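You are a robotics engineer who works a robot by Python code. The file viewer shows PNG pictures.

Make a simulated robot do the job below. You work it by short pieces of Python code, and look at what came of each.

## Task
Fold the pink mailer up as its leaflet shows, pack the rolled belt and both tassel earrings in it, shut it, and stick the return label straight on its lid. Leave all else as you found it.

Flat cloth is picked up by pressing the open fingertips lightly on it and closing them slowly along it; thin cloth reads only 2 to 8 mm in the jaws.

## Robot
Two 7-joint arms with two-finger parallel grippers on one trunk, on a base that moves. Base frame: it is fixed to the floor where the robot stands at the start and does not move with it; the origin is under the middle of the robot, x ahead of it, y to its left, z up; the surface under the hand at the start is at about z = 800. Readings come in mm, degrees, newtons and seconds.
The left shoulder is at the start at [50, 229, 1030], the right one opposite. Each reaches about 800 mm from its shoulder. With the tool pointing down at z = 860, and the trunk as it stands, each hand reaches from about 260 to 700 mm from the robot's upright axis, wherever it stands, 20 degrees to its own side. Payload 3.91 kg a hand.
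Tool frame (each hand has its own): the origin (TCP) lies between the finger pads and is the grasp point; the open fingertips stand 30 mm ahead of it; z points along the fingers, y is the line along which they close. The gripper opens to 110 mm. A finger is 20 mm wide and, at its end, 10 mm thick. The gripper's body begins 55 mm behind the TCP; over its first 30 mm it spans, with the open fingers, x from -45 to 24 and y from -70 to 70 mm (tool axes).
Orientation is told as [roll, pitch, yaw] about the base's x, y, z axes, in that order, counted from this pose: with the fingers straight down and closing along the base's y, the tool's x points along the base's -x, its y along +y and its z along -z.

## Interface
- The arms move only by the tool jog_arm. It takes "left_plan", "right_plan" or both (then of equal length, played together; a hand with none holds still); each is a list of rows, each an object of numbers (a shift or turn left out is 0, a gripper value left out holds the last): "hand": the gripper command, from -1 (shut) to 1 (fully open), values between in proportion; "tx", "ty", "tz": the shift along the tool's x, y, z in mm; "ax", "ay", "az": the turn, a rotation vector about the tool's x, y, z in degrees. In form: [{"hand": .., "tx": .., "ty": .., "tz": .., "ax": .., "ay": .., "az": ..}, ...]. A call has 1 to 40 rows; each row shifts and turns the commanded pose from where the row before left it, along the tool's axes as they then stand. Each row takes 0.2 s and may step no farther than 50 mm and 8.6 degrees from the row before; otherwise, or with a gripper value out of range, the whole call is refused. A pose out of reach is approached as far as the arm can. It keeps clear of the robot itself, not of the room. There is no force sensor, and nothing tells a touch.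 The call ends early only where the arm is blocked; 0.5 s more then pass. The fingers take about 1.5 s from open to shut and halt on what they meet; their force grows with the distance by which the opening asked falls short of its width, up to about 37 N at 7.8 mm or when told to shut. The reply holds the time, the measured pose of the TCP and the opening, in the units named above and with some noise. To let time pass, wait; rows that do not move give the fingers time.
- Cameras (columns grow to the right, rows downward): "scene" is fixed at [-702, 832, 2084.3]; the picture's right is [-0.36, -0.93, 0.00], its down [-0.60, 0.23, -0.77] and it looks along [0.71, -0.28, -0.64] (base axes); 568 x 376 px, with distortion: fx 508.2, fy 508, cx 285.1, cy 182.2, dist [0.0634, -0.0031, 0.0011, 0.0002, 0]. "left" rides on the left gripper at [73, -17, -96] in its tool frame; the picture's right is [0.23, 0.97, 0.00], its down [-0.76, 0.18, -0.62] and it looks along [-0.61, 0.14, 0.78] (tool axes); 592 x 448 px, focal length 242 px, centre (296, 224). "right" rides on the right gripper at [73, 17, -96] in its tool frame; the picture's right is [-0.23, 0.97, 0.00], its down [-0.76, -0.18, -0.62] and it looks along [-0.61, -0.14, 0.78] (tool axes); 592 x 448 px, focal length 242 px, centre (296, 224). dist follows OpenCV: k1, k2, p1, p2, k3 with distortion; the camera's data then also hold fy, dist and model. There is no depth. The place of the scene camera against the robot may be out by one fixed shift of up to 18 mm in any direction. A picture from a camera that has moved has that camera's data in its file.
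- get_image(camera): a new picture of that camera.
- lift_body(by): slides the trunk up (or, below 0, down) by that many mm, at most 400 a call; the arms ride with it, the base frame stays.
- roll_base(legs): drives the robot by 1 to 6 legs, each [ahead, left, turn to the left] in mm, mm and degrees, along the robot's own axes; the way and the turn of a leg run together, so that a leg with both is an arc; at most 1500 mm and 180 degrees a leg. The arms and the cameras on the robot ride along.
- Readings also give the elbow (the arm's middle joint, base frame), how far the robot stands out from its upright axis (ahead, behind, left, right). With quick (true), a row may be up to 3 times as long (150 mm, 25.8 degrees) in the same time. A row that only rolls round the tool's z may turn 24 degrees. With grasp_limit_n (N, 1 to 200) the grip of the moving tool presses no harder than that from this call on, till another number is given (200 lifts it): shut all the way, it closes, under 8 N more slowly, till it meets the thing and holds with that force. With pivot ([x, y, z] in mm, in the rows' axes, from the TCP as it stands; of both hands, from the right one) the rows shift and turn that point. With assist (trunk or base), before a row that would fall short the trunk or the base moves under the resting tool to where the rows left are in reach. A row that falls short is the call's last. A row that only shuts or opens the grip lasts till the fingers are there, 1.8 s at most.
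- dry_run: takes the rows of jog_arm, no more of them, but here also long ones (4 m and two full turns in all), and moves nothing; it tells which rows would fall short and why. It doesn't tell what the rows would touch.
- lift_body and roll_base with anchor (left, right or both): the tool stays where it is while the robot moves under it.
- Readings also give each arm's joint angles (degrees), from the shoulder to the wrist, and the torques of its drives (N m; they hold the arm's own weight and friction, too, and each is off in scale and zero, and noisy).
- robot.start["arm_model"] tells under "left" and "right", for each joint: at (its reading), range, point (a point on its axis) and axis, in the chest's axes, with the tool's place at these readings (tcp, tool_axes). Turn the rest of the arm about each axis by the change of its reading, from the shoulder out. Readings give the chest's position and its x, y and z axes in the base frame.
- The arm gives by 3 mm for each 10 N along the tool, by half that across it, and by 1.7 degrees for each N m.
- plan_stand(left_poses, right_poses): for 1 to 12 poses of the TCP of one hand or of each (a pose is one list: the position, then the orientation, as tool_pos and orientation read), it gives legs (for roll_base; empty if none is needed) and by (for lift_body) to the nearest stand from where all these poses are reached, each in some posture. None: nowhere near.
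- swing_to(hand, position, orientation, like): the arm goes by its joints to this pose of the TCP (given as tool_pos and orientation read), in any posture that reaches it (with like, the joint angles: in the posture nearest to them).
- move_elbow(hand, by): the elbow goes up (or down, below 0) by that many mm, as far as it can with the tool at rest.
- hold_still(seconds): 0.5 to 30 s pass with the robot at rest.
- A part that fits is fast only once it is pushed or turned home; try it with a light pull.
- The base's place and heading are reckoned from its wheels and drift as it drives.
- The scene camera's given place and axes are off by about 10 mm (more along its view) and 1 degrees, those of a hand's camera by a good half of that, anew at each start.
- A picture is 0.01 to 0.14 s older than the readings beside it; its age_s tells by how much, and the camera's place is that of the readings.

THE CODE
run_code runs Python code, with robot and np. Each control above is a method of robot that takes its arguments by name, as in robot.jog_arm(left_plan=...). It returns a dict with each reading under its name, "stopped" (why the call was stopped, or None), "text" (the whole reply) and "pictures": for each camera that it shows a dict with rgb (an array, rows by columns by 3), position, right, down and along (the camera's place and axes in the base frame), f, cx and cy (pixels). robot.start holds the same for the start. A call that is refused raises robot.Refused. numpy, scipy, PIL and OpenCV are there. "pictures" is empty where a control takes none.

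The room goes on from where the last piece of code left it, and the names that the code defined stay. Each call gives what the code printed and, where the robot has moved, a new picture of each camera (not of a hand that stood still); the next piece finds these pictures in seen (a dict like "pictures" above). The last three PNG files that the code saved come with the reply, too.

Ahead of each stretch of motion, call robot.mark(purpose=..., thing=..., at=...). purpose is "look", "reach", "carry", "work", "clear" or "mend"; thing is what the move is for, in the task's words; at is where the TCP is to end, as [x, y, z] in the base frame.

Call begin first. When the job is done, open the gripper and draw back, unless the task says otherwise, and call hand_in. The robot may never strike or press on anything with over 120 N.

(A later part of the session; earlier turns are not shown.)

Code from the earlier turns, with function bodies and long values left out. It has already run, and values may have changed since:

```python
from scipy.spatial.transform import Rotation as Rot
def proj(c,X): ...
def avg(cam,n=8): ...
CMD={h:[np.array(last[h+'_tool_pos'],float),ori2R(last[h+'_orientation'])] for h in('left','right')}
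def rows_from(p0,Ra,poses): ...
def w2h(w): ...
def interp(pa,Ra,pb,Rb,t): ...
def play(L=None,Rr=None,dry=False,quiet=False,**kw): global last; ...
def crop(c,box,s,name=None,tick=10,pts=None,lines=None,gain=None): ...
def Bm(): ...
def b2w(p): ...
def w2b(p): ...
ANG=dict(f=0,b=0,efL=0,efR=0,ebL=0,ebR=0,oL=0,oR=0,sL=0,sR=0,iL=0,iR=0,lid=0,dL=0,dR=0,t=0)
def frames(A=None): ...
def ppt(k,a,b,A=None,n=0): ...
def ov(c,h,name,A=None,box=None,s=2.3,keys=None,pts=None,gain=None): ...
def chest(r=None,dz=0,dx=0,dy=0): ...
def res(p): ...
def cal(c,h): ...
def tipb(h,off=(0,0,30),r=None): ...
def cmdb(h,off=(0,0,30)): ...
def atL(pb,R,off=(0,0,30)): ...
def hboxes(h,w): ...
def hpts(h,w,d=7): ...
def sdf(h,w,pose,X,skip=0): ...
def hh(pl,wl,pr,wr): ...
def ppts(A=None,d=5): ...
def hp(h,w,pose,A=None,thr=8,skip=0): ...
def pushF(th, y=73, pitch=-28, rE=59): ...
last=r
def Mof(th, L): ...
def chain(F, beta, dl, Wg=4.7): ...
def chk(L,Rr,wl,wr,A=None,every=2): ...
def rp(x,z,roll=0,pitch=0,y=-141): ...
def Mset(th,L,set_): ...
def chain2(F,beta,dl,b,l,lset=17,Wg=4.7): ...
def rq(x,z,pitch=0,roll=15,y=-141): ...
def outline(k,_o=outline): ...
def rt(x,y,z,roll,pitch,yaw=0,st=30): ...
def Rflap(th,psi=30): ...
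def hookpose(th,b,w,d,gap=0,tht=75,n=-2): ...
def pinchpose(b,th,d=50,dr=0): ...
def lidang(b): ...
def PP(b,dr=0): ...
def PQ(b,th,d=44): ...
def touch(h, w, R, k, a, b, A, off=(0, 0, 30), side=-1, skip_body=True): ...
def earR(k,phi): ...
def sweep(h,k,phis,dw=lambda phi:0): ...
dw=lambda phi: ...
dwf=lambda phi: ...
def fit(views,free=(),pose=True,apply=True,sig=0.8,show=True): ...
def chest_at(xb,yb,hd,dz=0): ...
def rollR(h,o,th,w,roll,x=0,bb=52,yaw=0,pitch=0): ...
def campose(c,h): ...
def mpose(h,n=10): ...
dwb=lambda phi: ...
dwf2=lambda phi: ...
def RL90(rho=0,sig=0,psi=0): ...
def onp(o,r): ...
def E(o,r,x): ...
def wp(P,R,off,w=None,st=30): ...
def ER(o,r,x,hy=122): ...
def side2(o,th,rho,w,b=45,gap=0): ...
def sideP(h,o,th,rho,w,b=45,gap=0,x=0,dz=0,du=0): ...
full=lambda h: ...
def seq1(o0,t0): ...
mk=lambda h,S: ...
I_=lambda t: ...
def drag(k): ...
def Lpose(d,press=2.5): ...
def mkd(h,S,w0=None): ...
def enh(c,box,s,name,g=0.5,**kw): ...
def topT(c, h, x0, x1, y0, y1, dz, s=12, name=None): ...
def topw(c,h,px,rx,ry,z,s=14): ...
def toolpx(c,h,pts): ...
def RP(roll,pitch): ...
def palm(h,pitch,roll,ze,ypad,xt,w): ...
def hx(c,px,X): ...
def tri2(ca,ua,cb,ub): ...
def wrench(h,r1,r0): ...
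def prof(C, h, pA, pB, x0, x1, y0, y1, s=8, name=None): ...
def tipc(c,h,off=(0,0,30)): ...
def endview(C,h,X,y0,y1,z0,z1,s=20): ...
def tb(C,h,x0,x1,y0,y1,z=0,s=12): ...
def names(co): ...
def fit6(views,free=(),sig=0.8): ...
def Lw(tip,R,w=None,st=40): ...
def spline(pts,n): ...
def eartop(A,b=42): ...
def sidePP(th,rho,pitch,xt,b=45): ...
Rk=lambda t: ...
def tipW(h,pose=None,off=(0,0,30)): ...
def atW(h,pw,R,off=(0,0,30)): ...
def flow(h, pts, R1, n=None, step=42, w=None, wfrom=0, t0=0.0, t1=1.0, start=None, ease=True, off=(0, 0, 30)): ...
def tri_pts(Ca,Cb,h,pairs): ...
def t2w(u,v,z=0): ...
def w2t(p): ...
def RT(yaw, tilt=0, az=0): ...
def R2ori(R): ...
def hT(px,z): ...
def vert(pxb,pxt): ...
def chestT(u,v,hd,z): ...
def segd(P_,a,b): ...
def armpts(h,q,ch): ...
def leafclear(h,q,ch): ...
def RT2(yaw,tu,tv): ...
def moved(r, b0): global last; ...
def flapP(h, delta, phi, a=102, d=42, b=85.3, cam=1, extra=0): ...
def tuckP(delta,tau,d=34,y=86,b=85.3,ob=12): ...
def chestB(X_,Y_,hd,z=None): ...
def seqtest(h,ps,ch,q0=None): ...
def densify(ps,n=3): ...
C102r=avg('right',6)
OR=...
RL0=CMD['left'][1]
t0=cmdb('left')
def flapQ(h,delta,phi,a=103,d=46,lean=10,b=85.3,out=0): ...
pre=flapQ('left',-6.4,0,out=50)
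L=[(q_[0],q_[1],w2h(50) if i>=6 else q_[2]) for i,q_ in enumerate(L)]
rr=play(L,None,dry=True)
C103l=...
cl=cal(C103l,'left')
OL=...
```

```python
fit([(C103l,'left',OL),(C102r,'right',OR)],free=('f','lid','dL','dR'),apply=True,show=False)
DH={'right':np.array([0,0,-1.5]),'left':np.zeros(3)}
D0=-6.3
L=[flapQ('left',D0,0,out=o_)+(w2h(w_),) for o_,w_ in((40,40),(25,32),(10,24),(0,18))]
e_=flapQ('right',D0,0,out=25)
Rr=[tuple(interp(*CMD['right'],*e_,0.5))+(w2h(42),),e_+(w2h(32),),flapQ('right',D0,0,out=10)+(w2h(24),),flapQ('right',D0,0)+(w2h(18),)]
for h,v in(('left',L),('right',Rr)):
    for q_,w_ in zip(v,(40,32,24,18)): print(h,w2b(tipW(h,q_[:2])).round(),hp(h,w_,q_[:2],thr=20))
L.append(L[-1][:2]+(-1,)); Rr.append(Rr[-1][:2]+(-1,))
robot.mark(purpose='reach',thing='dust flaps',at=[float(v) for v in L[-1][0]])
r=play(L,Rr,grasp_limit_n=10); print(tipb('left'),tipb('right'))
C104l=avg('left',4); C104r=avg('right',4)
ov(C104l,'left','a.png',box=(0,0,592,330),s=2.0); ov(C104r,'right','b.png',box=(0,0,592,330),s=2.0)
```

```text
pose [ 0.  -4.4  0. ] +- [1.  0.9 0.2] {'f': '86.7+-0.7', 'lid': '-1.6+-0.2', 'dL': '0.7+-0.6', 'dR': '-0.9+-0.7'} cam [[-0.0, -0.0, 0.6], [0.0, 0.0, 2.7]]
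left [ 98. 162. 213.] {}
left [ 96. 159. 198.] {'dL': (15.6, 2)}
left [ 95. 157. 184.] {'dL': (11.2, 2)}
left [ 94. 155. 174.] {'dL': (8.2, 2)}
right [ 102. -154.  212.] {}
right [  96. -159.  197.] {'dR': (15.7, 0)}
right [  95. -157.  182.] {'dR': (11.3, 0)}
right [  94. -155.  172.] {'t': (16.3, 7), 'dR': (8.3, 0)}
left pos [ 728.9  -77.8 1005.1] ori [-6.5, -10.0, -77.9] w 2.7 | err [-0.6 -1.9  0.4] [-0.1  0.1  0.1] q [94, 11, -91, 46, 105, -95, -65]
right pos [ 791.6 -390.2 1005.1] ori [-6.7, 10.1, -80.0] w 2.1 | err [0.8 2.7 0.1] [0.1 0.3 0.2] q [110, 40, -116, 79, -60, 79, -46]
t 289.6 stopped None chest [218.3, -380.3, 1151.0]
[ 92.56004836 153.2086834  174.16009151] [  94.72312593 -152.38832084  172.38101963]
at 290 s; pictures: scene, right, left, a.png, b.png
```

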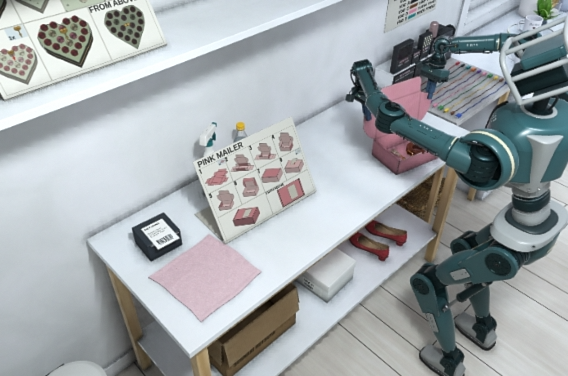

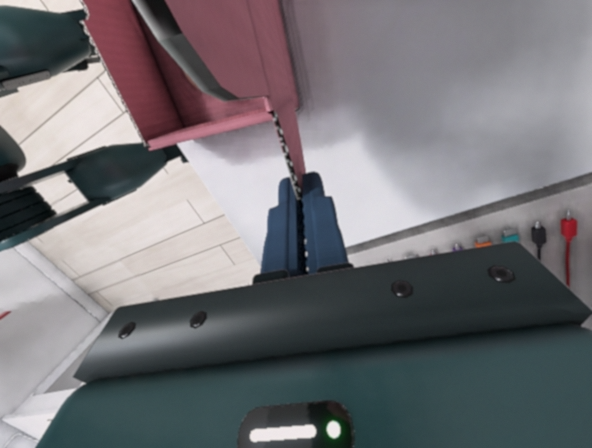

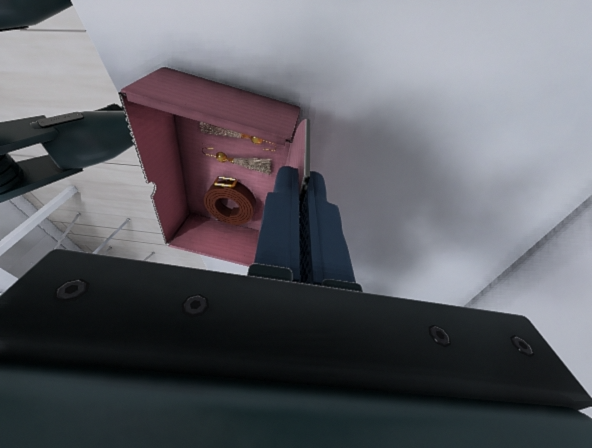

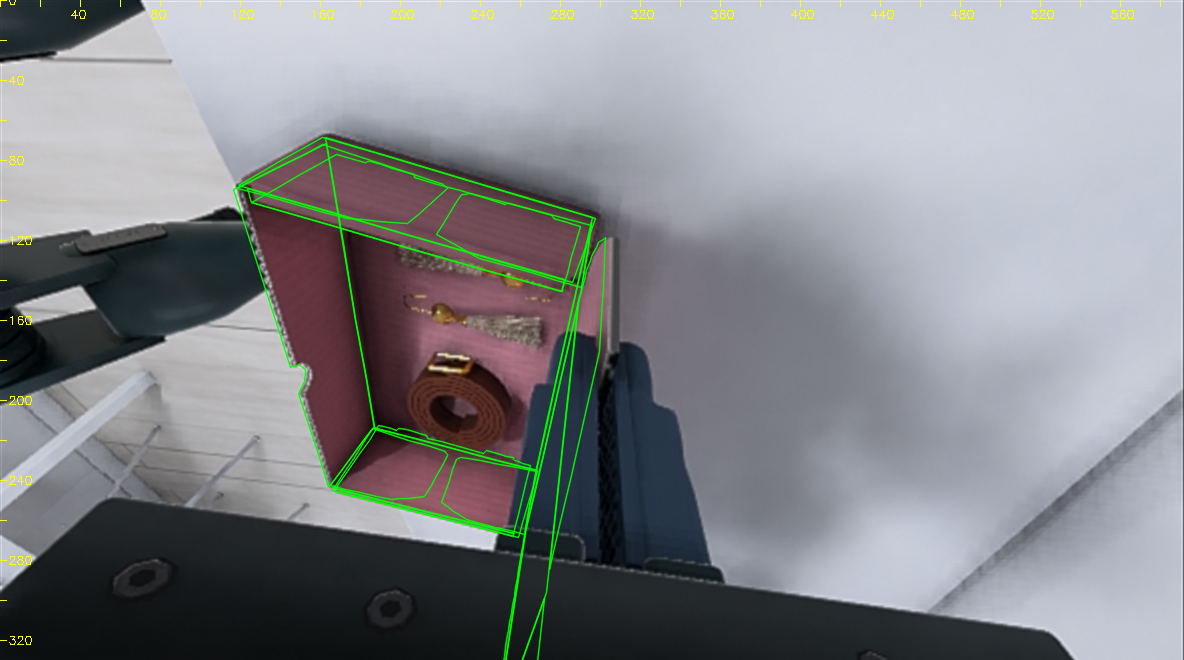

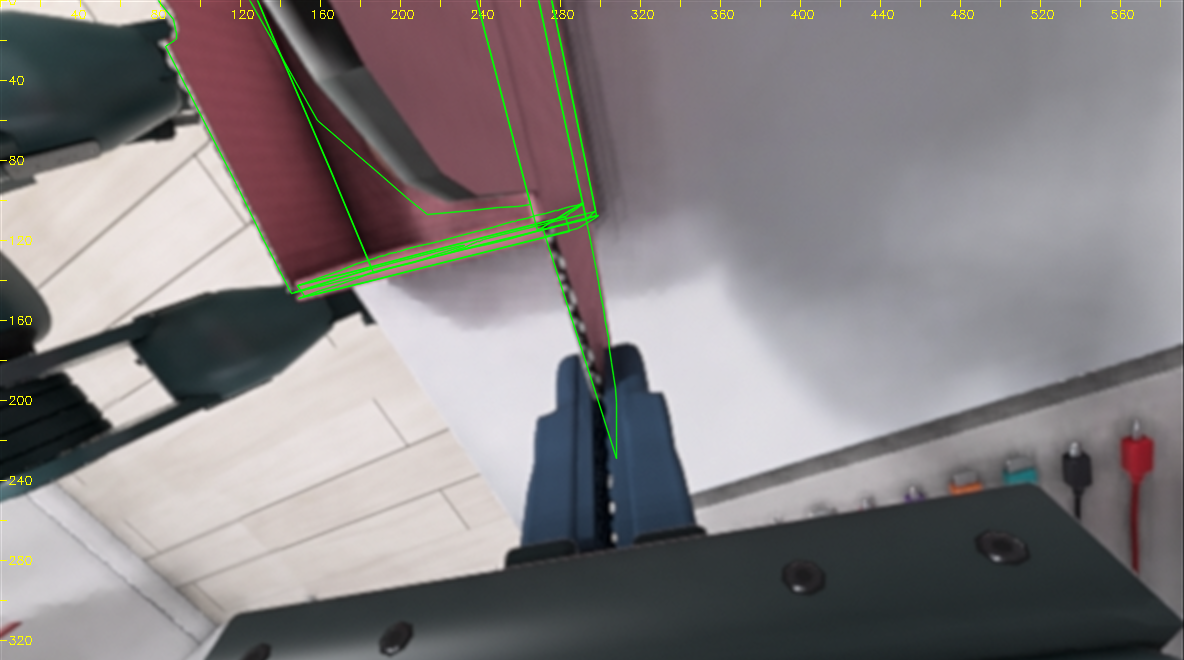

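```python
phs=np.r_[4,np.linspace(11,97,12),101]
L=[flapQ('left',D0,p_)+(None,) for p_ in phs]; Rr=[flapQ('right',D0,p_)+(None,) for p_ in phs]
full=lambda h:[flapQ(h,D0,p_)+(None,) for p_ in phs]+[flapQ(h,d_,101)+(None,) for d_ in np.linspace(0,53,8)]
r=robot.dry_run(left_plan=rows_from(*CMD['left'],full('left')),right_plan=rows_from(*CMD['right'],full('right'))); print(r['text'])
if 'every row' in r['text']:
    robot.mark(purpose='work',thing='dust flaps',at=[float(v) for v in L[-1][0]])
    r0_=last; r=play(L,Rr); print(tipb('left'),tipb('right'),cmdb('left'),cmdb('right'))
    ANG.update(dL=101,dR=101)
    C105l=avg('left',4); C105r=avg('right',4)
    ov(C105l,'left','a.png',box=(0,0,592,330),s=2.0); ov(C105r,'right','b.png',box=(0,0,592,330),s=2.0)
```

```text
every row is in reach
left pos [ 691.6 -145.1 1010.2] ori [1.2, -3.6, 21.6] w 2.5 | err [ 0.9 -0.6 -0.1] [-0.1  0.2 -0.2] q [103, 14, -101, 76, 101, -85, 60]
right pos [ 730.2 -342.6 1009.6] ori [1.2, 3.9, -179.7] w 2.3 | err [ 1.   1.1 -1. ] [ 0.  -0.1  0.2] q [122, 30, -125, 96, -67, 71, 76]
t 292.9 stopped None chest [217.6, -382.2, 1148.7]
[ 48.20672908 100.40671405 178.68017417] [  48.75976122 -100.29056574  176.29044541] [ 47.50581013 101.2044134  178.81285375] [  47.50581013 -101.2044134   177.31285375]
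at 293 s; pictures: scene, right, left, a.png, b.png
```

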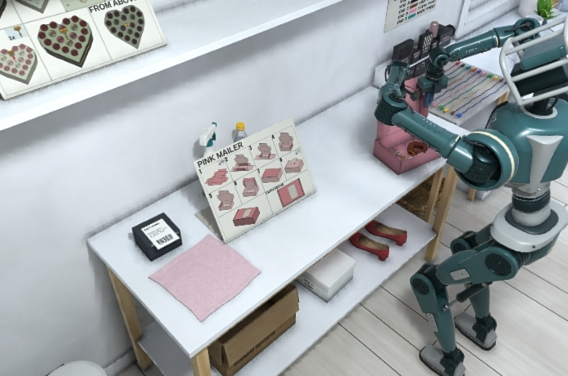

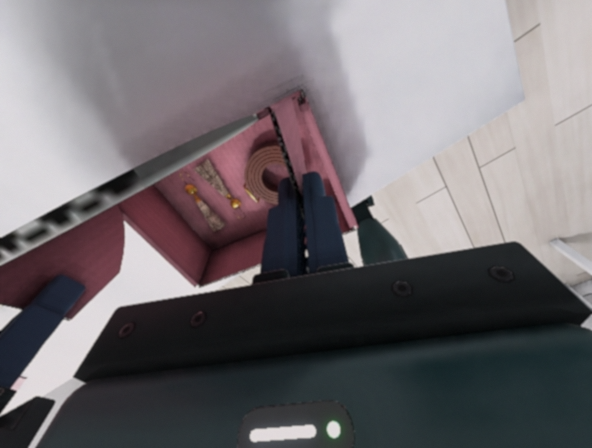

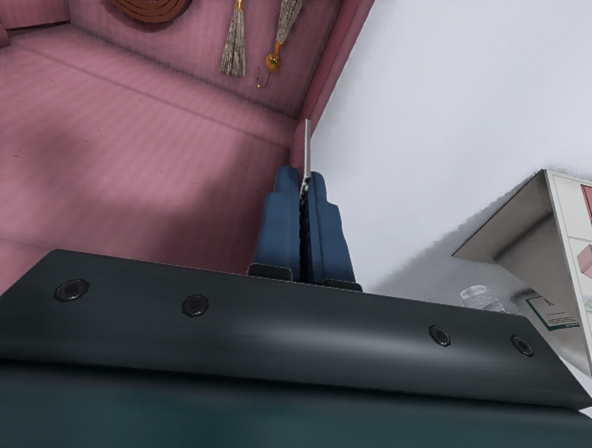

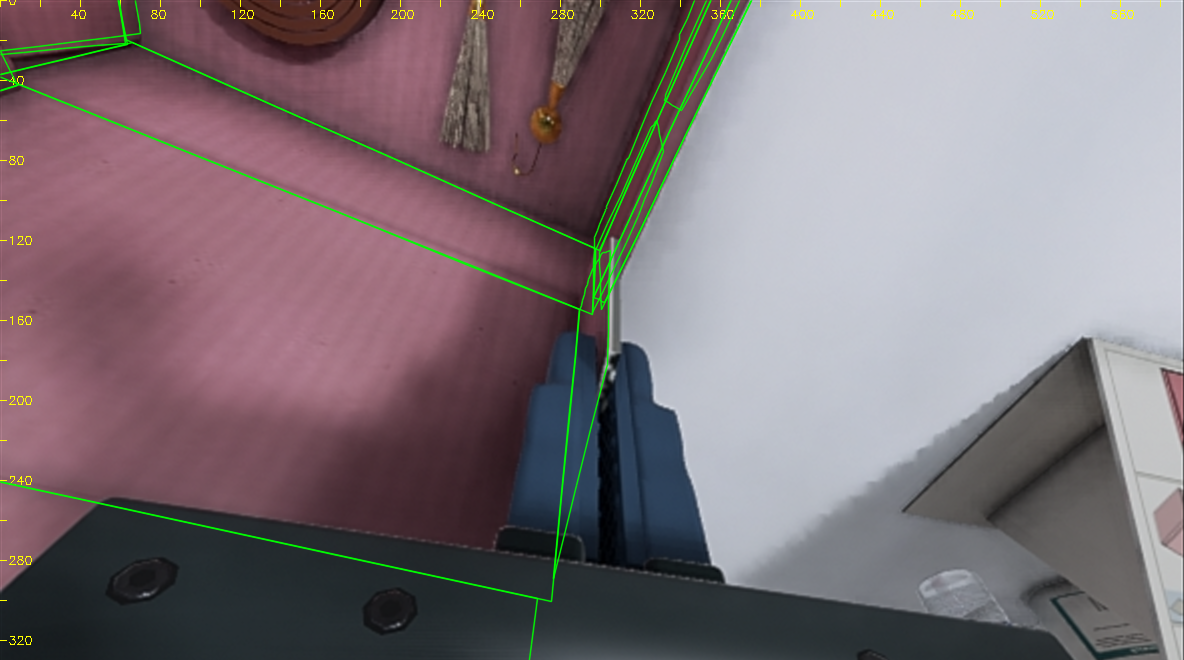

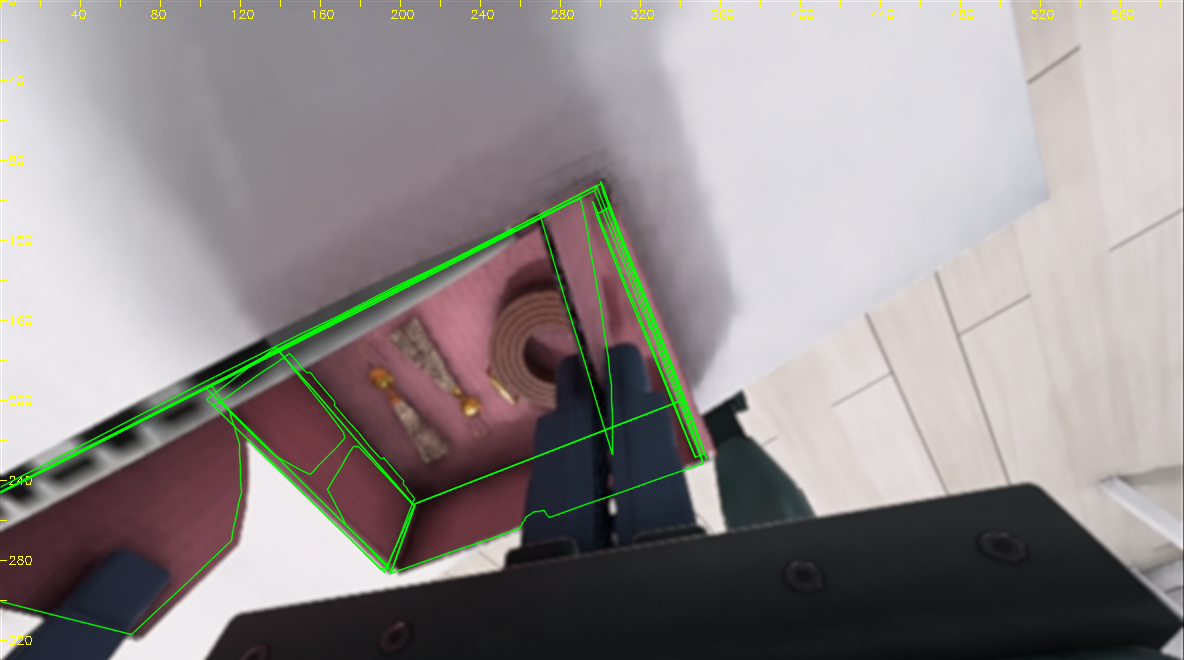

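```python
ds=[-2,5,12,19,25,28]
L=[flapQ('left',d_,101)+(None,) for d_ in ds]; Rr=[flapQ('right',d_,101)+(None,) for d_ in ds]
robot.mark(purpose='work',thing='lid',at=[float(v) for v in L[-1][0]])
r0_=last; r=play(L,Rr); print(tipb('left'),tipb('right'),cmdb('left'),cmdb('right'))
ANG.update(lid=28+4.7)
C106l=avg('left',4); C106r=avg('right',4)
ov(C106l,'left','a.png',box=(0,0,592,330),s=2.0); ov(C106r,'right','b.png',box=(0,0,592,330),s=2.0)
```

```text
left pos [ 621.4 -159.1  966.2] ori [-6.2, -37.5, 24.5] w 2.5 | err [ 0.6 -1.1 -0.2] [ 0.2 -0.   0.1] q [105, 27, -112, 122, 54, -70, 106]
right pos [ 660.3 -356.9  967. ] ori [-6.7, 37.6, 177.4] w 2.3 | err [1.  0.3 0.3] [ 0.2 -0.2  0.3] q [120, 30, -128, 133, -122, 74, 132]
t 294.7 stopped None chest [217.5, -382.3, 1148.8]
[ -6.69933739 100.10871923 140.95301987] [  -5.97896949 -100.94069592  140.00804492] [ -7.11842074 101.2044134  141.1140051 ] [  -7.11842074 -101.2044134   139.6140051 ]
at 295 s; pictures: scene, right, left, a.png, b.png
```

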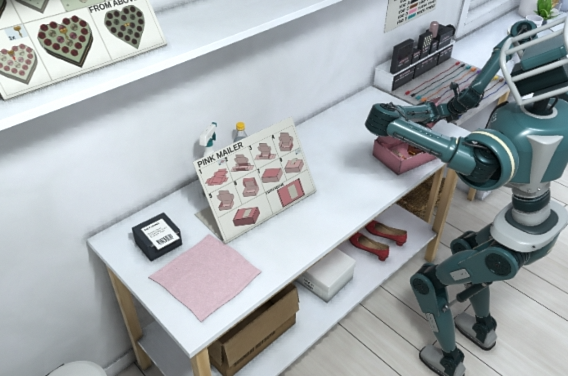

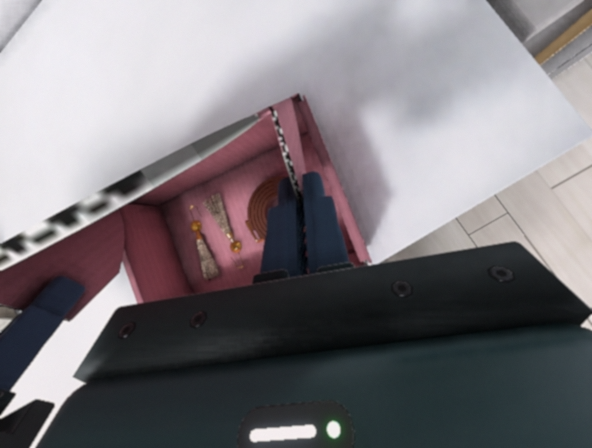

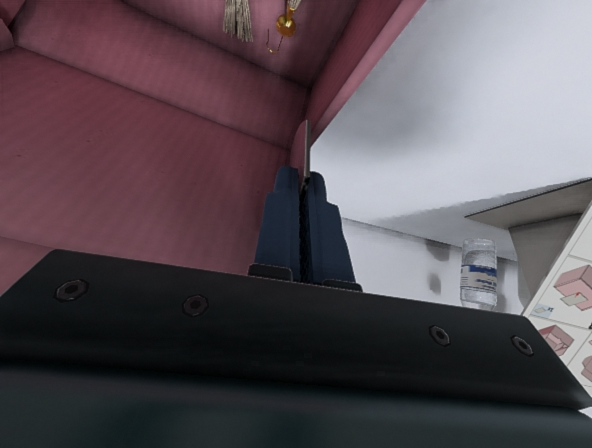

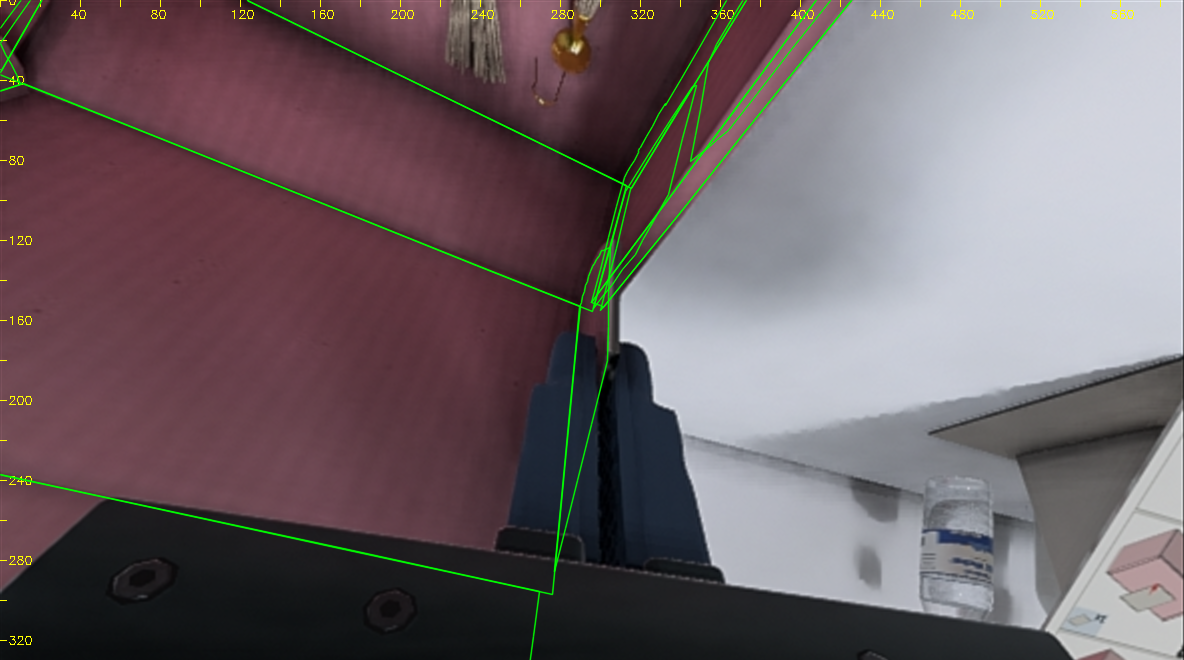

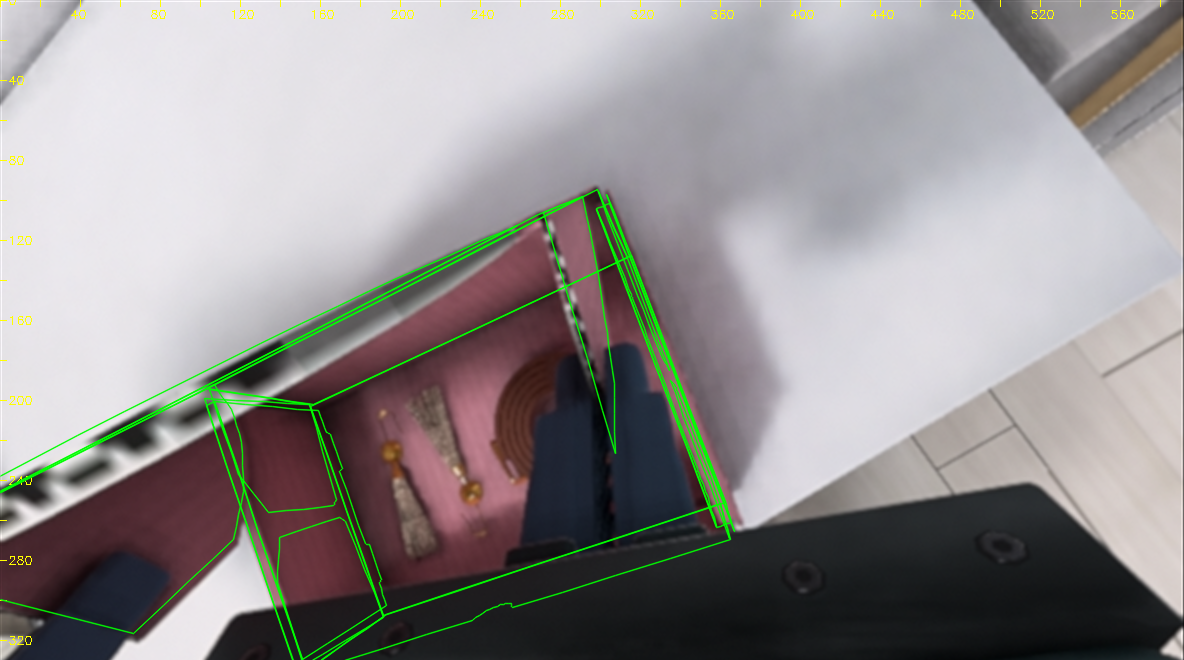

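```python
print(outline('t')); print(outline('f'))
def tuckQ(delta,tau,d=33,y=84,b=85.3,ob=12,cam=1,out=0,dn=0):
    O,u,v,n=frames({'b':b,'lid':delta+90-b,'t':tau})['t']; c,s=np.cos(np.radians(ob)),np.sin(np.radians(ob))
    z=-u*c+v*s; x_=cam*(v*c+u*s); R=Bm()@np.c_[x_,np.cross(z,x_),z]
    return atL(O+y*u+d*v+(dn-1)*n-out*z+DH['left'],R),R
for cam,ob in((1,12),(-1,0),(-1,-10)):
    ps=[CMD['left'],flapQ('left',40,101),flapQ('left',53,101),flapQ('left',53,101,out=35),tuckQ(53,0,cam=cam,ob=ob,out=70),tuckQ(53,0,cam=cam,ob=ob),tuckQ(53,30,cam=cam,ob=ob),tuckQ(54,60,cam=cam,ob=ob),tuckQ(57,96,cam=cam,ob=ob),tuckQ(70.5,96,cam=cam,ob=ob),tuckQ(70.5,96,cam=cam,ob=ob,out=50)]
    print('cam',cam,'turn',np.degrees(Rot.from_matrix(ps[4][1]@ps[3][1].T).magnitude()).round())
    o=seqtest('left',densify(ps,5),chest())
    for a_ in o[::5]: print('   ',a_[0].round().astype(int),'%.1f'%a_[1],a_[2].round())
```

```text
[(-105, 0), (105, 0), (104, 51), (99, 62), (88, 66.0), (-88, 66.0), (-99, 62), (-104, 51)]
[(-115.7, 0), (115.7, 0), (115.7, 72.0), (11, 72.0), (7, 64.0), (0, 61.0), (-7, 64.0), (-11, 72.0), (-115.7, 72.0)]
cam 1 turn 129.0
    [  94   30 -101  121   50  -78   98] 0.0 [-215.  384.  361.]
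    [ 80  33 -99 129  25 -85 103] 0.0 [-226.  393.  296.]
    [ 44  34 -80 130 -11 -86  86] 0.0 [-303.  384.  157.]
    [ 17  25 -56 137 -21 -84  61] 0.0 [-389.  326.   73.]
    [  34   26  -22   71  132 -100   45] 0.0 [-314.  353.  123.]
    [ 30  21 -22  82 127 -91  50] 0.0 [-321.  327.  101.]
    [ 31  22 -24  82 124 -93  20] 0.0 [-318.  333.  107.]
    [ 32  25 -27  83 121 -91 -11] 0.0 [-320.  346.  114.]
    [ 30  27 -28  86 115 -86 -49] 0.0 [-330.  352.  112.]
    [ 26  28 -28  87 113 -83 -66] 0.0 [-350.  354.  103.]
    [ 28  33 -27  84 118 -87 -68] 0.0 [-352.  377.  119.]
cam -1 turn 122.0
    [  94   30 -101  121   50  -78   98] 0.0 [-215.  384.  361.]
    [ 80  33 -99 129  25 -85 103] 0.0 [-226.  393.  296.]
    [ 44  34 -80 130 -11 -86  86] 0.0 [-303.  384.  157.]
    [ 17  25 -56 137 -21 -84  61] 0.0 [-389.  326.   73.]
    [ 33  43 -34  88 -40  79  43] 0.0 [-359.  420.  159.]
    [ 35  39 -41  94 -43  68  46] 0.0 [-345.  406.  150.]
    [ 30  37 -37  94 -46  70  16] 0.0 [-355.  396.  135.]
    [ 28  35 -34  92 -49  73 -17] 0.0 [-358.  383.  121.]
    [ 27  31 -32  86 -53  76 -58] 0.0 [-353.  365.  110.]
    [ 25  31 -34  83 -52  77 -77] 0.0 [-361.  364.  106.]
    [ 28  37 -37  79 -44  80 -82] 0.0 [-362.  393.  128.]
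cam -1 turn 117.0
    [  94   30 -101  121   50  -78   98] 0.0 [-215.  384.  361.]
    [ 80  33 -99 129  25 -85 103] 0.0 [-226.  393.  296.]
    [ 44  34 -80 130 -11 -86  86] 0.0 [-303.  384.  157.]
    [ 17  25 -56 137 -21 -84  61] 0.0 [-389.  326.   73.]
    [ 34  55 -41 100 -37  63  44] 0.0 [-390.  458.  199.]
    [ 37  48 -47 104 -44  53  49] 0.0 [-361.  437.  180.]
    [ 27  44 -39 103 -45  55  16] 0.0 [-383.  420.  147.]
    [ 20  37 -32  98 -47  62 -19] 0.0 [-391.  388.  113.]
    [ 21  28 -28  85 -48  74 -63] 0.0 [-373.  349.   91.]
    [ 21  27 -30  79 -46  79 -82] 0.0 [-371.  343.   88.]
    [ 24  33 -35  73 -38  83 -88] 0.0 [-369.  375.  110.]
at 295 s; pictures: none, as the robot has not moved
```

```python
for d_,y_,ob_,dl_,ta_ in((34,86,12,70.5,96),(36,86,12,69.5,96),(36,87,8,69,96),(34,86,8,69.5,97),(38,87,10,68.5,96),(34,86,15,70.5,96)):
    A_={'lid':dl_+4.7,'dL':90,'dR':90,'t':ta_}
    print((d_,y_,ob_,dl_,ta_),'tip',ppt('t',0,66,A_,n=-2.5).round(1),hp('left',2.5,tuckQ(dl_,ta_,d=d_,y=y_,ob=ob_,cam=-1),A=A_,thr=12))
print('front top',ppt('f',0,72).round(1),'wall top',ppt('sL',0,0,n=-2.5).round(1),ppt('sL',0,6,n=-2.5).round(1))
TQ=dict(d=35,y=86,ob=10,cam=-1)
D1=53; A1={'lid':D1+4.7,'dL':90,'dR':101,'t':0}
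s0=flapQ('left',D1,101); s1=flapQ('left',D1,96,out=14); s2=flapQ('left',D1,92,out=34); pre=tuckQ(D1,0,out=48,**TQ)
print(w2b(tipW('left',s2)),w2b(tipW('left',pre)))
Lr=[s0+(w2h(14),),s1+(w2h(20),),s2+(None,)]+flow('left',[b2w([-72,140,128]),b2w([-78,168,160]),tipW('left',pre)],pre[1],start=s2,n=16,t0=0.03,t1=1.0,ease=False)
Lr=[(q_[0],q_[1],w2h(36) if i>=10 else q_[2]) for i,q_ in enumerate(Lr)]
for i,b_ in enumerate(Lr): print(i,w2b(tipW('left',b_[:2])).round(),hp('left',20 if i<10 else 36,b_[:2],A=A1,thr=25))
print(max(np.linalg.norm([x_['ax'],x_['ay'],x_['az']]) for x_ in rows_from(*s0,Lr)))
```

```text
(34, 86, 12, 70.5, 96) tip [-75.6   0.   57.1] {'f': (9.1, 0), 't': (1.2, 2), 'efL': (11.2, 3), 'oL': (8.1, 3), 'sL': (7.0, 3), 'iL': (7.9, 2), 'dL': (0.7, 3)}
(36, 86, 12, 69.5, 96) tip [-75.8   0.   59.8] {'f': (9.8, 0), 't': (1.2, 0), 'efL': (11.6, 3), 'oL': (8.5, 3), 'sL': (7.4, 3), 'iL': (8.4, 2), 'dL': (0.3, 3)}
(36, 87, 8, 69, 96) tip [-75.9   0.   61.2] {'f': (11.1, 0), 't': (1.2, 2), 'efL': (10.8, 3), 'oL': (7.4, 3), 'sL': (6.8, 3), 'iL': (7.9, 2), 'dL': (1.8, 2)}
(34, 86, 8, 69.5, 97) tip [-74.7   0.   59.5] {'f': (11.6, 0), 't': (1.2, 0), 'efL': (11.8, 3), 'oL': (8.4, 3), 'sL': (7.4, 3), 'iL': (8.8, 3), 'dL': (0.8, 2)}
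(38, 87, 10, 68.5, 96) tip [-76.    0.   62.6] {'f': (10.5, 0), 't': (1.2, 2), 'efL': (10.9, 3), 'oL': (7.7, 3), 'sL': (7.0, 2), 'iL': (8.0, 2), 'dL': (1.9, 3)}
(34, 86, 15, 70.5, 96) tip [-75.6   0.   57.1] {'f': (9.2, 0), 't': (1.2, 2), 'oL': (9.7, 3), 'sL': (8.1, 2), 'iL': (9.1, 2), 'dL': (-0.4, 3)}
front top [-79.6   0.   71.9] wall top [  0.  118.5  74.7] [  0.  112.5  74.9]
[-58.96415388 108.18796602 112.14167126] [-57.21745765 133.27077214 177.07258193]
0 [-28. 101.  97.] {'t': (7.4, 4), 'efL': (16.7, 0), 'oL': (12.4, 0), 'sL': (12.3, 0), 'iL': (14.0, 0), 'dL': (-1.0, 0)}
1 [-41. 105. 103.] {'t': (14.2, 4), 'efL': (24.1, 0), 'oL': (20.0, 0), 'sL': (19.8, 0), 'iL': (21.2, 0), 'dL': (3.8, 0)}
2 [-59. 108. 112.] {'dL': (14.3, 0)}
3 [-62. 115. 115.] {'dL': (16.7, 2)}
4 [-65. 122. 118.] {'dL': (21.5, 2)}
5 [-68. 129. 121.] {}
6 [-70. 135. 125.] {}
7 [-73. 142. 129.] {}
8 [-75. 148. 134.] {}
9 [-76. 154. 139.] {}
10 [-78. 159. 144.] {}
11 [-79. 164. 150.] {}
12 [-78. 168. 158.] {}
13 [-76. 166. 165.] {}
14 [-72. 160. 169.] {}
15 [-68. 154. 172.] {}
16 [-65. 147. 174.] {}
17 [-61. 140. 175.] {}
18 [-57. 133. 177.] {}
7.806787409993774
at 295 s; pictures: none, as the robot has not moved
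```

```python
ds=[32,39,46,51,53]
L=[flapQ('left',d_,101)+(None,) for d_ in ds]; Rr=[flapQ('right',d_,101)+(None,) for d_ in ds]
r=robot.dry_run(left_plan=rows_from(*CMD['left'],L),right_plan=rows_from(*CMD['right'],Rr)); print(r['text'])
if 'every row' in r['text']:
    robot.mark(purpose='work',thing='lid',at=[float(v) for v in L[-1][0]])
    r0_=last; r=play(L,Rr); print(tipb('left'),tipb('right'),cmdb('left'),cmdb('right'))
    print([ (k,w2b(r[k]).round()) for k in r if 'elbow' in k])
    ANG.update(lid=53+4.7)
    C107l=avg('left',4); C107r=avg('right',4)
    ov(C107l,'left','a.png',box=(0,0,592,330),s=2.0); ov(C107r,'right','b.png',box=(0,0,592,330),s=2.0)
```

```text
every row is in reach
left pos [ 593.3 -164.5  914.2] ori [-18.0, -61.3, 33.3] w 2.5 | err [ 1.4 -0.9  1.7] [ 0.2  0.1 -0.2] q [91, 24, -126, 130, 6, -88, 129]
right pos [ 630.  -361.7  912.8] ori [-18.7, 61.4, 168.0] w 2.3 | err [-0.4  1.1 -0. ] [ 0.1 -0.2  0.3] q [98, 17, -136, 136, -157, 107, 155]
t 295.9 stopped None chest [217.5, -382.2, 1148.7]
[-27.05151231  99.97353791  98.91281892] [-28.4082796  -99.92306325  95.81175408] [-28.27416555 101.2044134   97.23119417] [ -28.27416555 -101.2044134    95.73119417]
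[('left_elbow', array([-195.,  358.,  343.])), ('right_elbow', array([ -63., -274.,  374.]))]
at 296 s; pictures: scene, right, left, a.png, b.png
```

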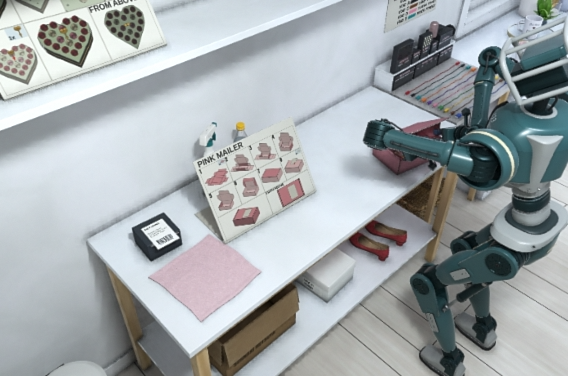

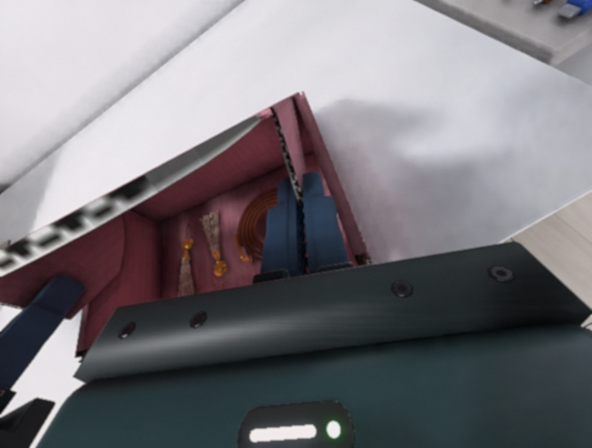

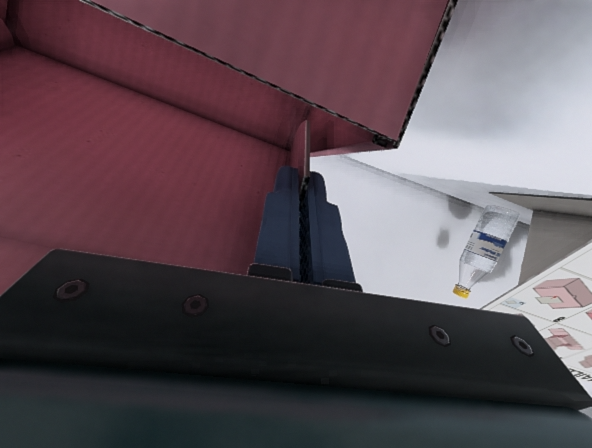

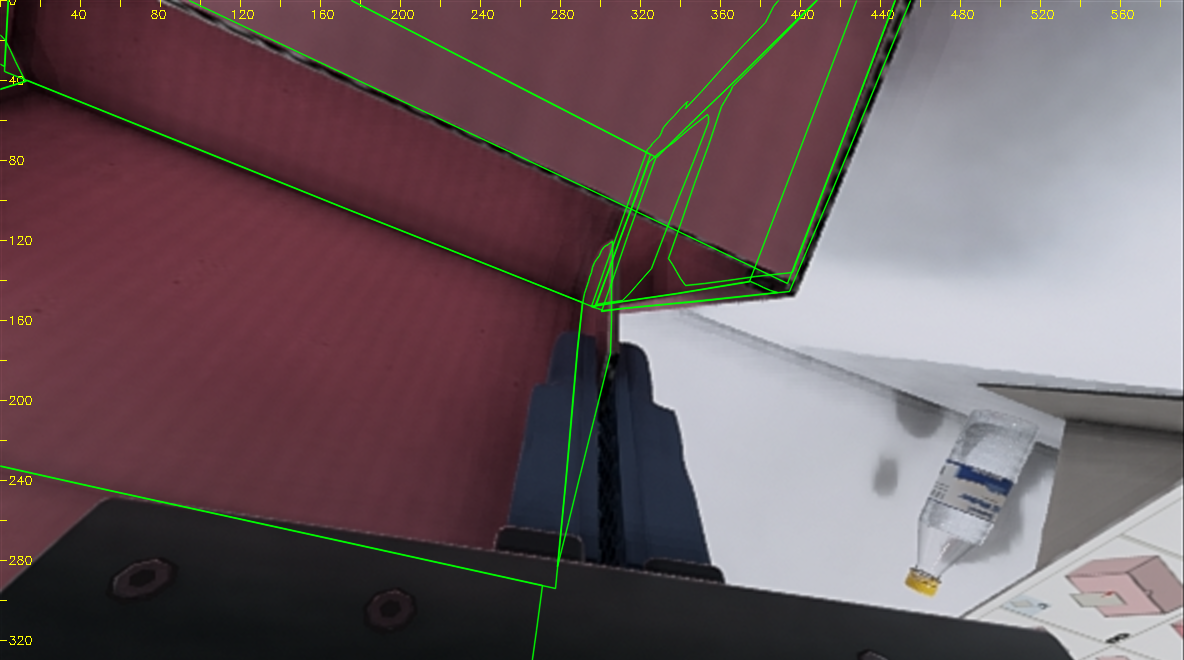

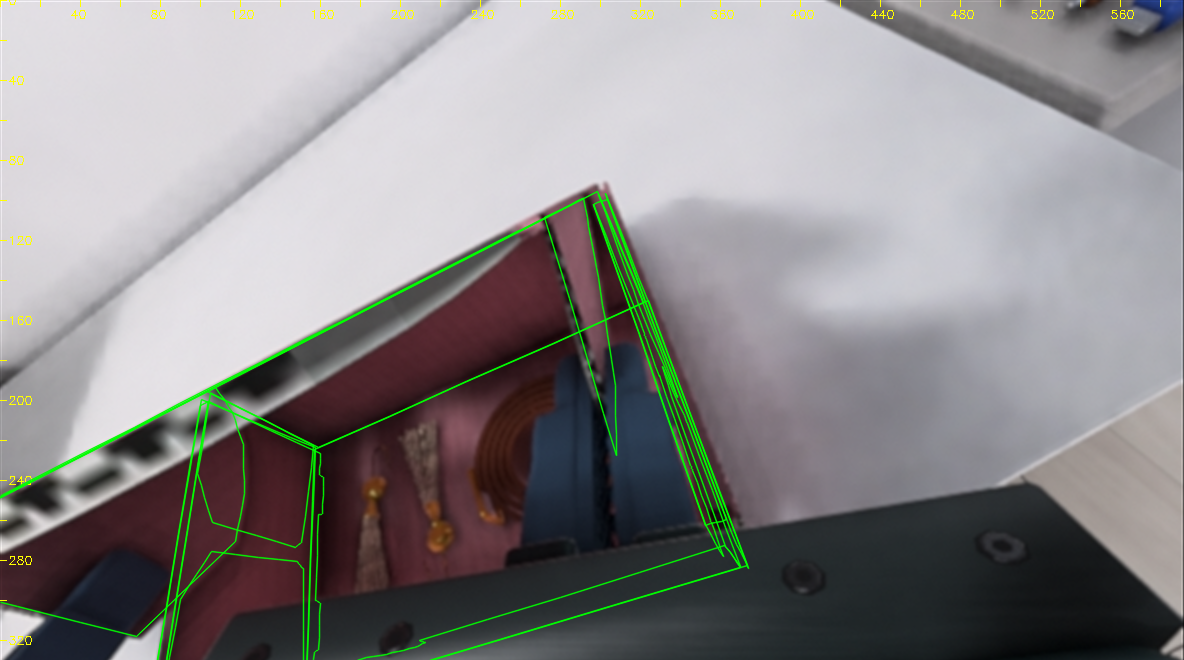

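```python
rr=play(Lr,None,dry=True)
o=seqtest('left',Lr,chest())
for a_ in o[::3]: print('   ',a_[0].round().astype(int),'%.1f'%a_[1],a_[2].round())
if 'every row' in rr[0]['text']:
    robot.mark(purpose='reach',thing='tuck flap',at=[float(v) for v in Lr[-1][0]])
    r=play(Lr,None); print(tipb('left'),cmdb('left'),[ (k,w2b(r[k]).round()) for k in r if 'elbow' in k])
    ANG.update(dL=90)
    C108l=avg('left',6); C108r=avg('right',4)
    ov(C108l,'left','a.png',box=(0,0,592,330),s=2.0); ov(C108r,'right','b.png',box=(0,0,592,330),s=2.0)
```

```text
left every row is in reach
    [ 64  34 -99 130  -5 -88 103] 0.0 [-255.  394.  225.]
    [ 43  42 -81 139 -14 -82  77] 0.0 [-333.  416.  170.]
    [ 38  62 -81 138 -34 -45  84] 0.0 [-409.  473.  220.]
    [ 28  71 -68 127 -96 -19 136] 0.0 [-454.  487.  244.]
    [  87   67 -130  113 -131  -46  170] 0.1 [-382.  494.  326.]
    [  97   51 -142   96 -139  -68  172] 1.0 [-302.  461.  355.]
    [  96   36 -142   78 -147  -86  171] 0.0 [-238.  410.  359.]
left pos [ 581.5 -101.6  974.1] ori [97.4, -36.7, 178.4] w 35.6 | err [-0.4  0.1 -1.4] [ 0.1  0.4 -0.1] q [94, 37, -138, 78, -150, -84, 172]
right pos [ 630.1 -361.3  912.9] ori [-18.4, 61.0, 168.3] w 2.3 | err [-0.3  1.5  0.1] [0.  0.2 0.3] q [98, 17, -136, 136, -157, 106, 155]
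t 300.4 stopped None chest [217.4, -381.5, 1151.0]
[-57.58674156 133.47165061 175.61236468] [-57.21745765 133.27077214 177.07258193] [('left_elbow', array([-241.,  418.,  352.])), ('right_elbow', array([ -63., -274.,  374.]))]
at 300 s; pictures: scene, left, a.png, b.png
```

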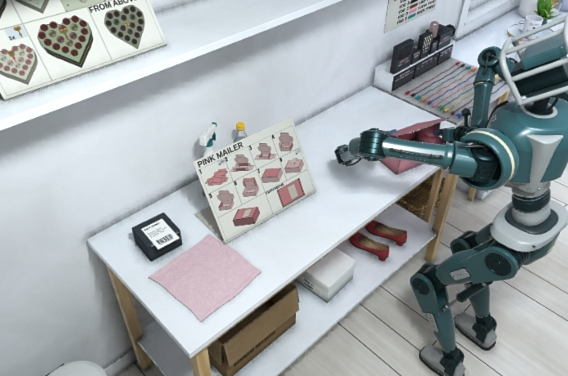

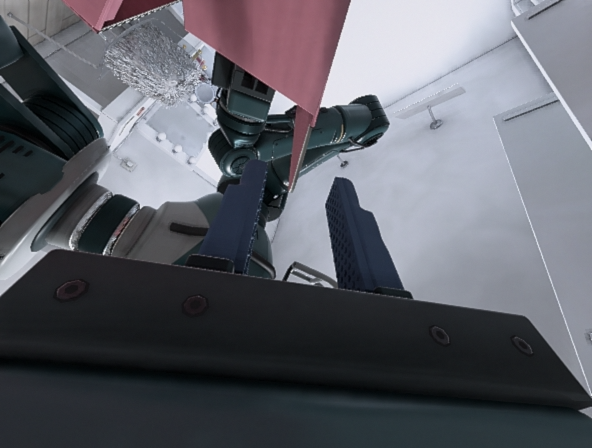

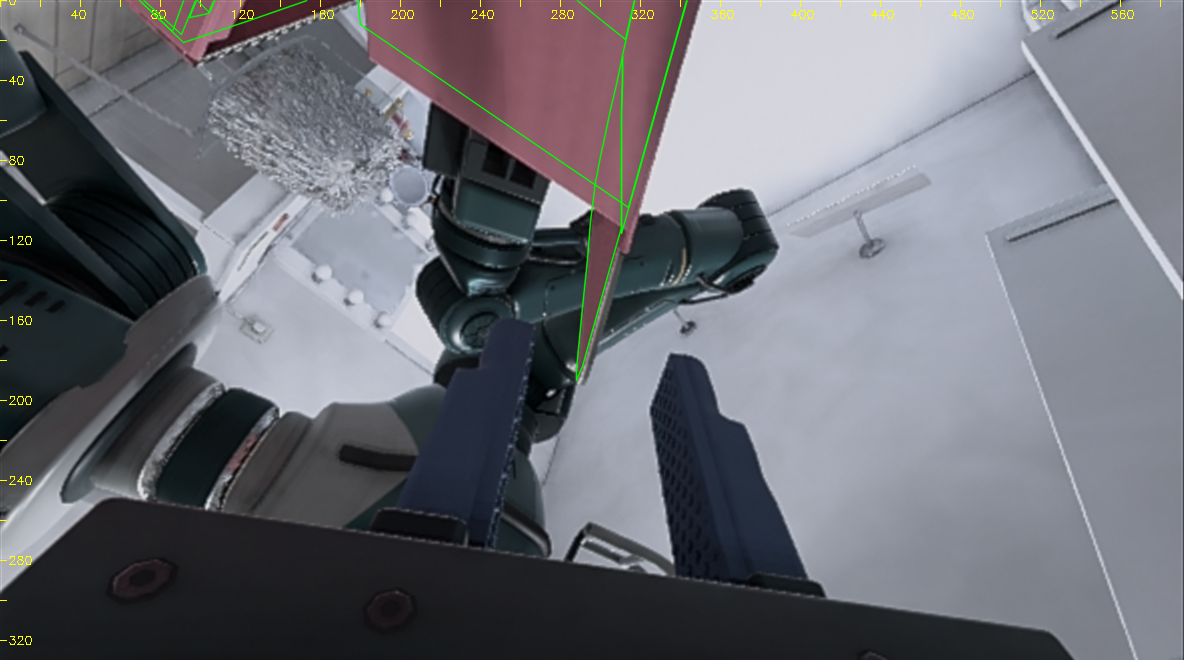

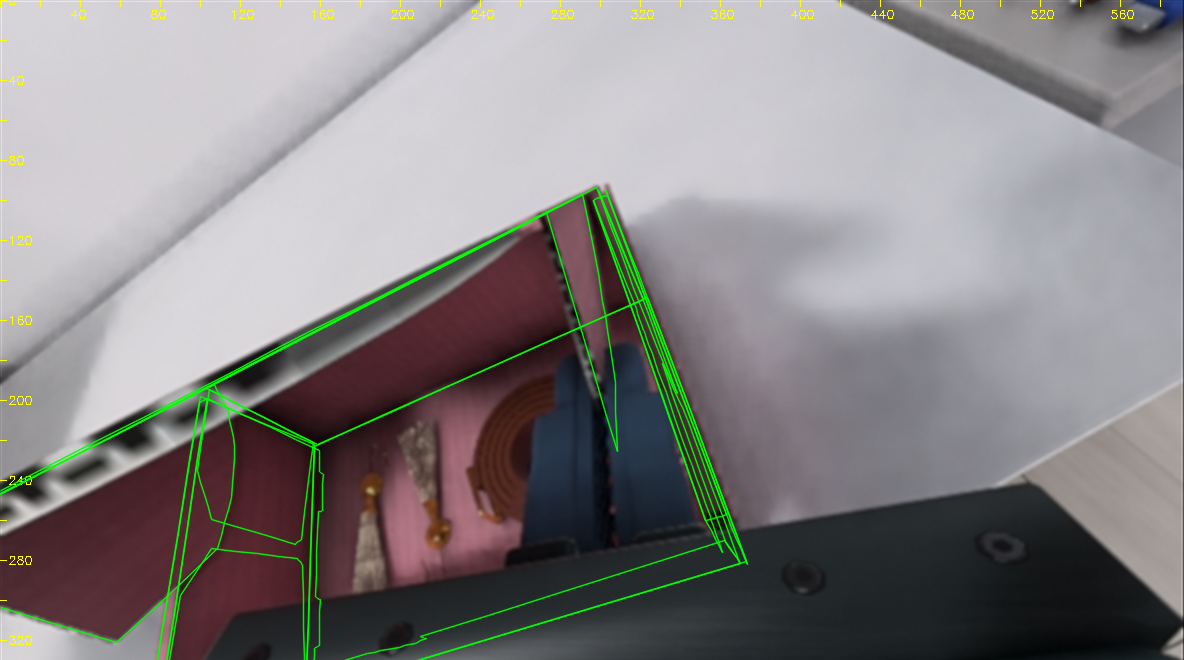

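```python
crop(C108l,(265,90,345,200),9,'a.png',gain=1.5);crop(C108l,(55,0,215,60),7,'b.png',gain=1.5)
cl=cal(C108l,'left')
for k in(('dL',119,63.5),('dL',140.5,0),('lid',109,147.5),('t',105,0),('t',104,51),('t',99,62),('t',88,66),('t',-88,66),('t',-105,0),('oL',-76.7,72.2),('f',115.7,72),('f',0,72)): print(k,proj(cl,b2w(ppt(*k,n=-1))).round(1))
```

```text
('dL', 119, 63.5) [178.9  12.6]
('dL', 140.5, 0) [314.  104.4]
('lid', 109, 147.5) [312.1 117.2]
('t', 105, 0) [312.1 113.8]
('t', 104, 51) [292.2 183.3]
('t', 99, 62) [289.4 190.1]
('t', 88, 66) [289.1 184.7]
('t', -88, 66) [297.5  95.3]
('t', -105, 0) [311.8  28.5]
('oL', -76.7, 72.2) [89.2 17.6]
('f', 115.7, 72) [90.4 22.9]
('f', 0, 72) [187.1 -10.5]
at 300 s; pictures: a.png, b.png
```

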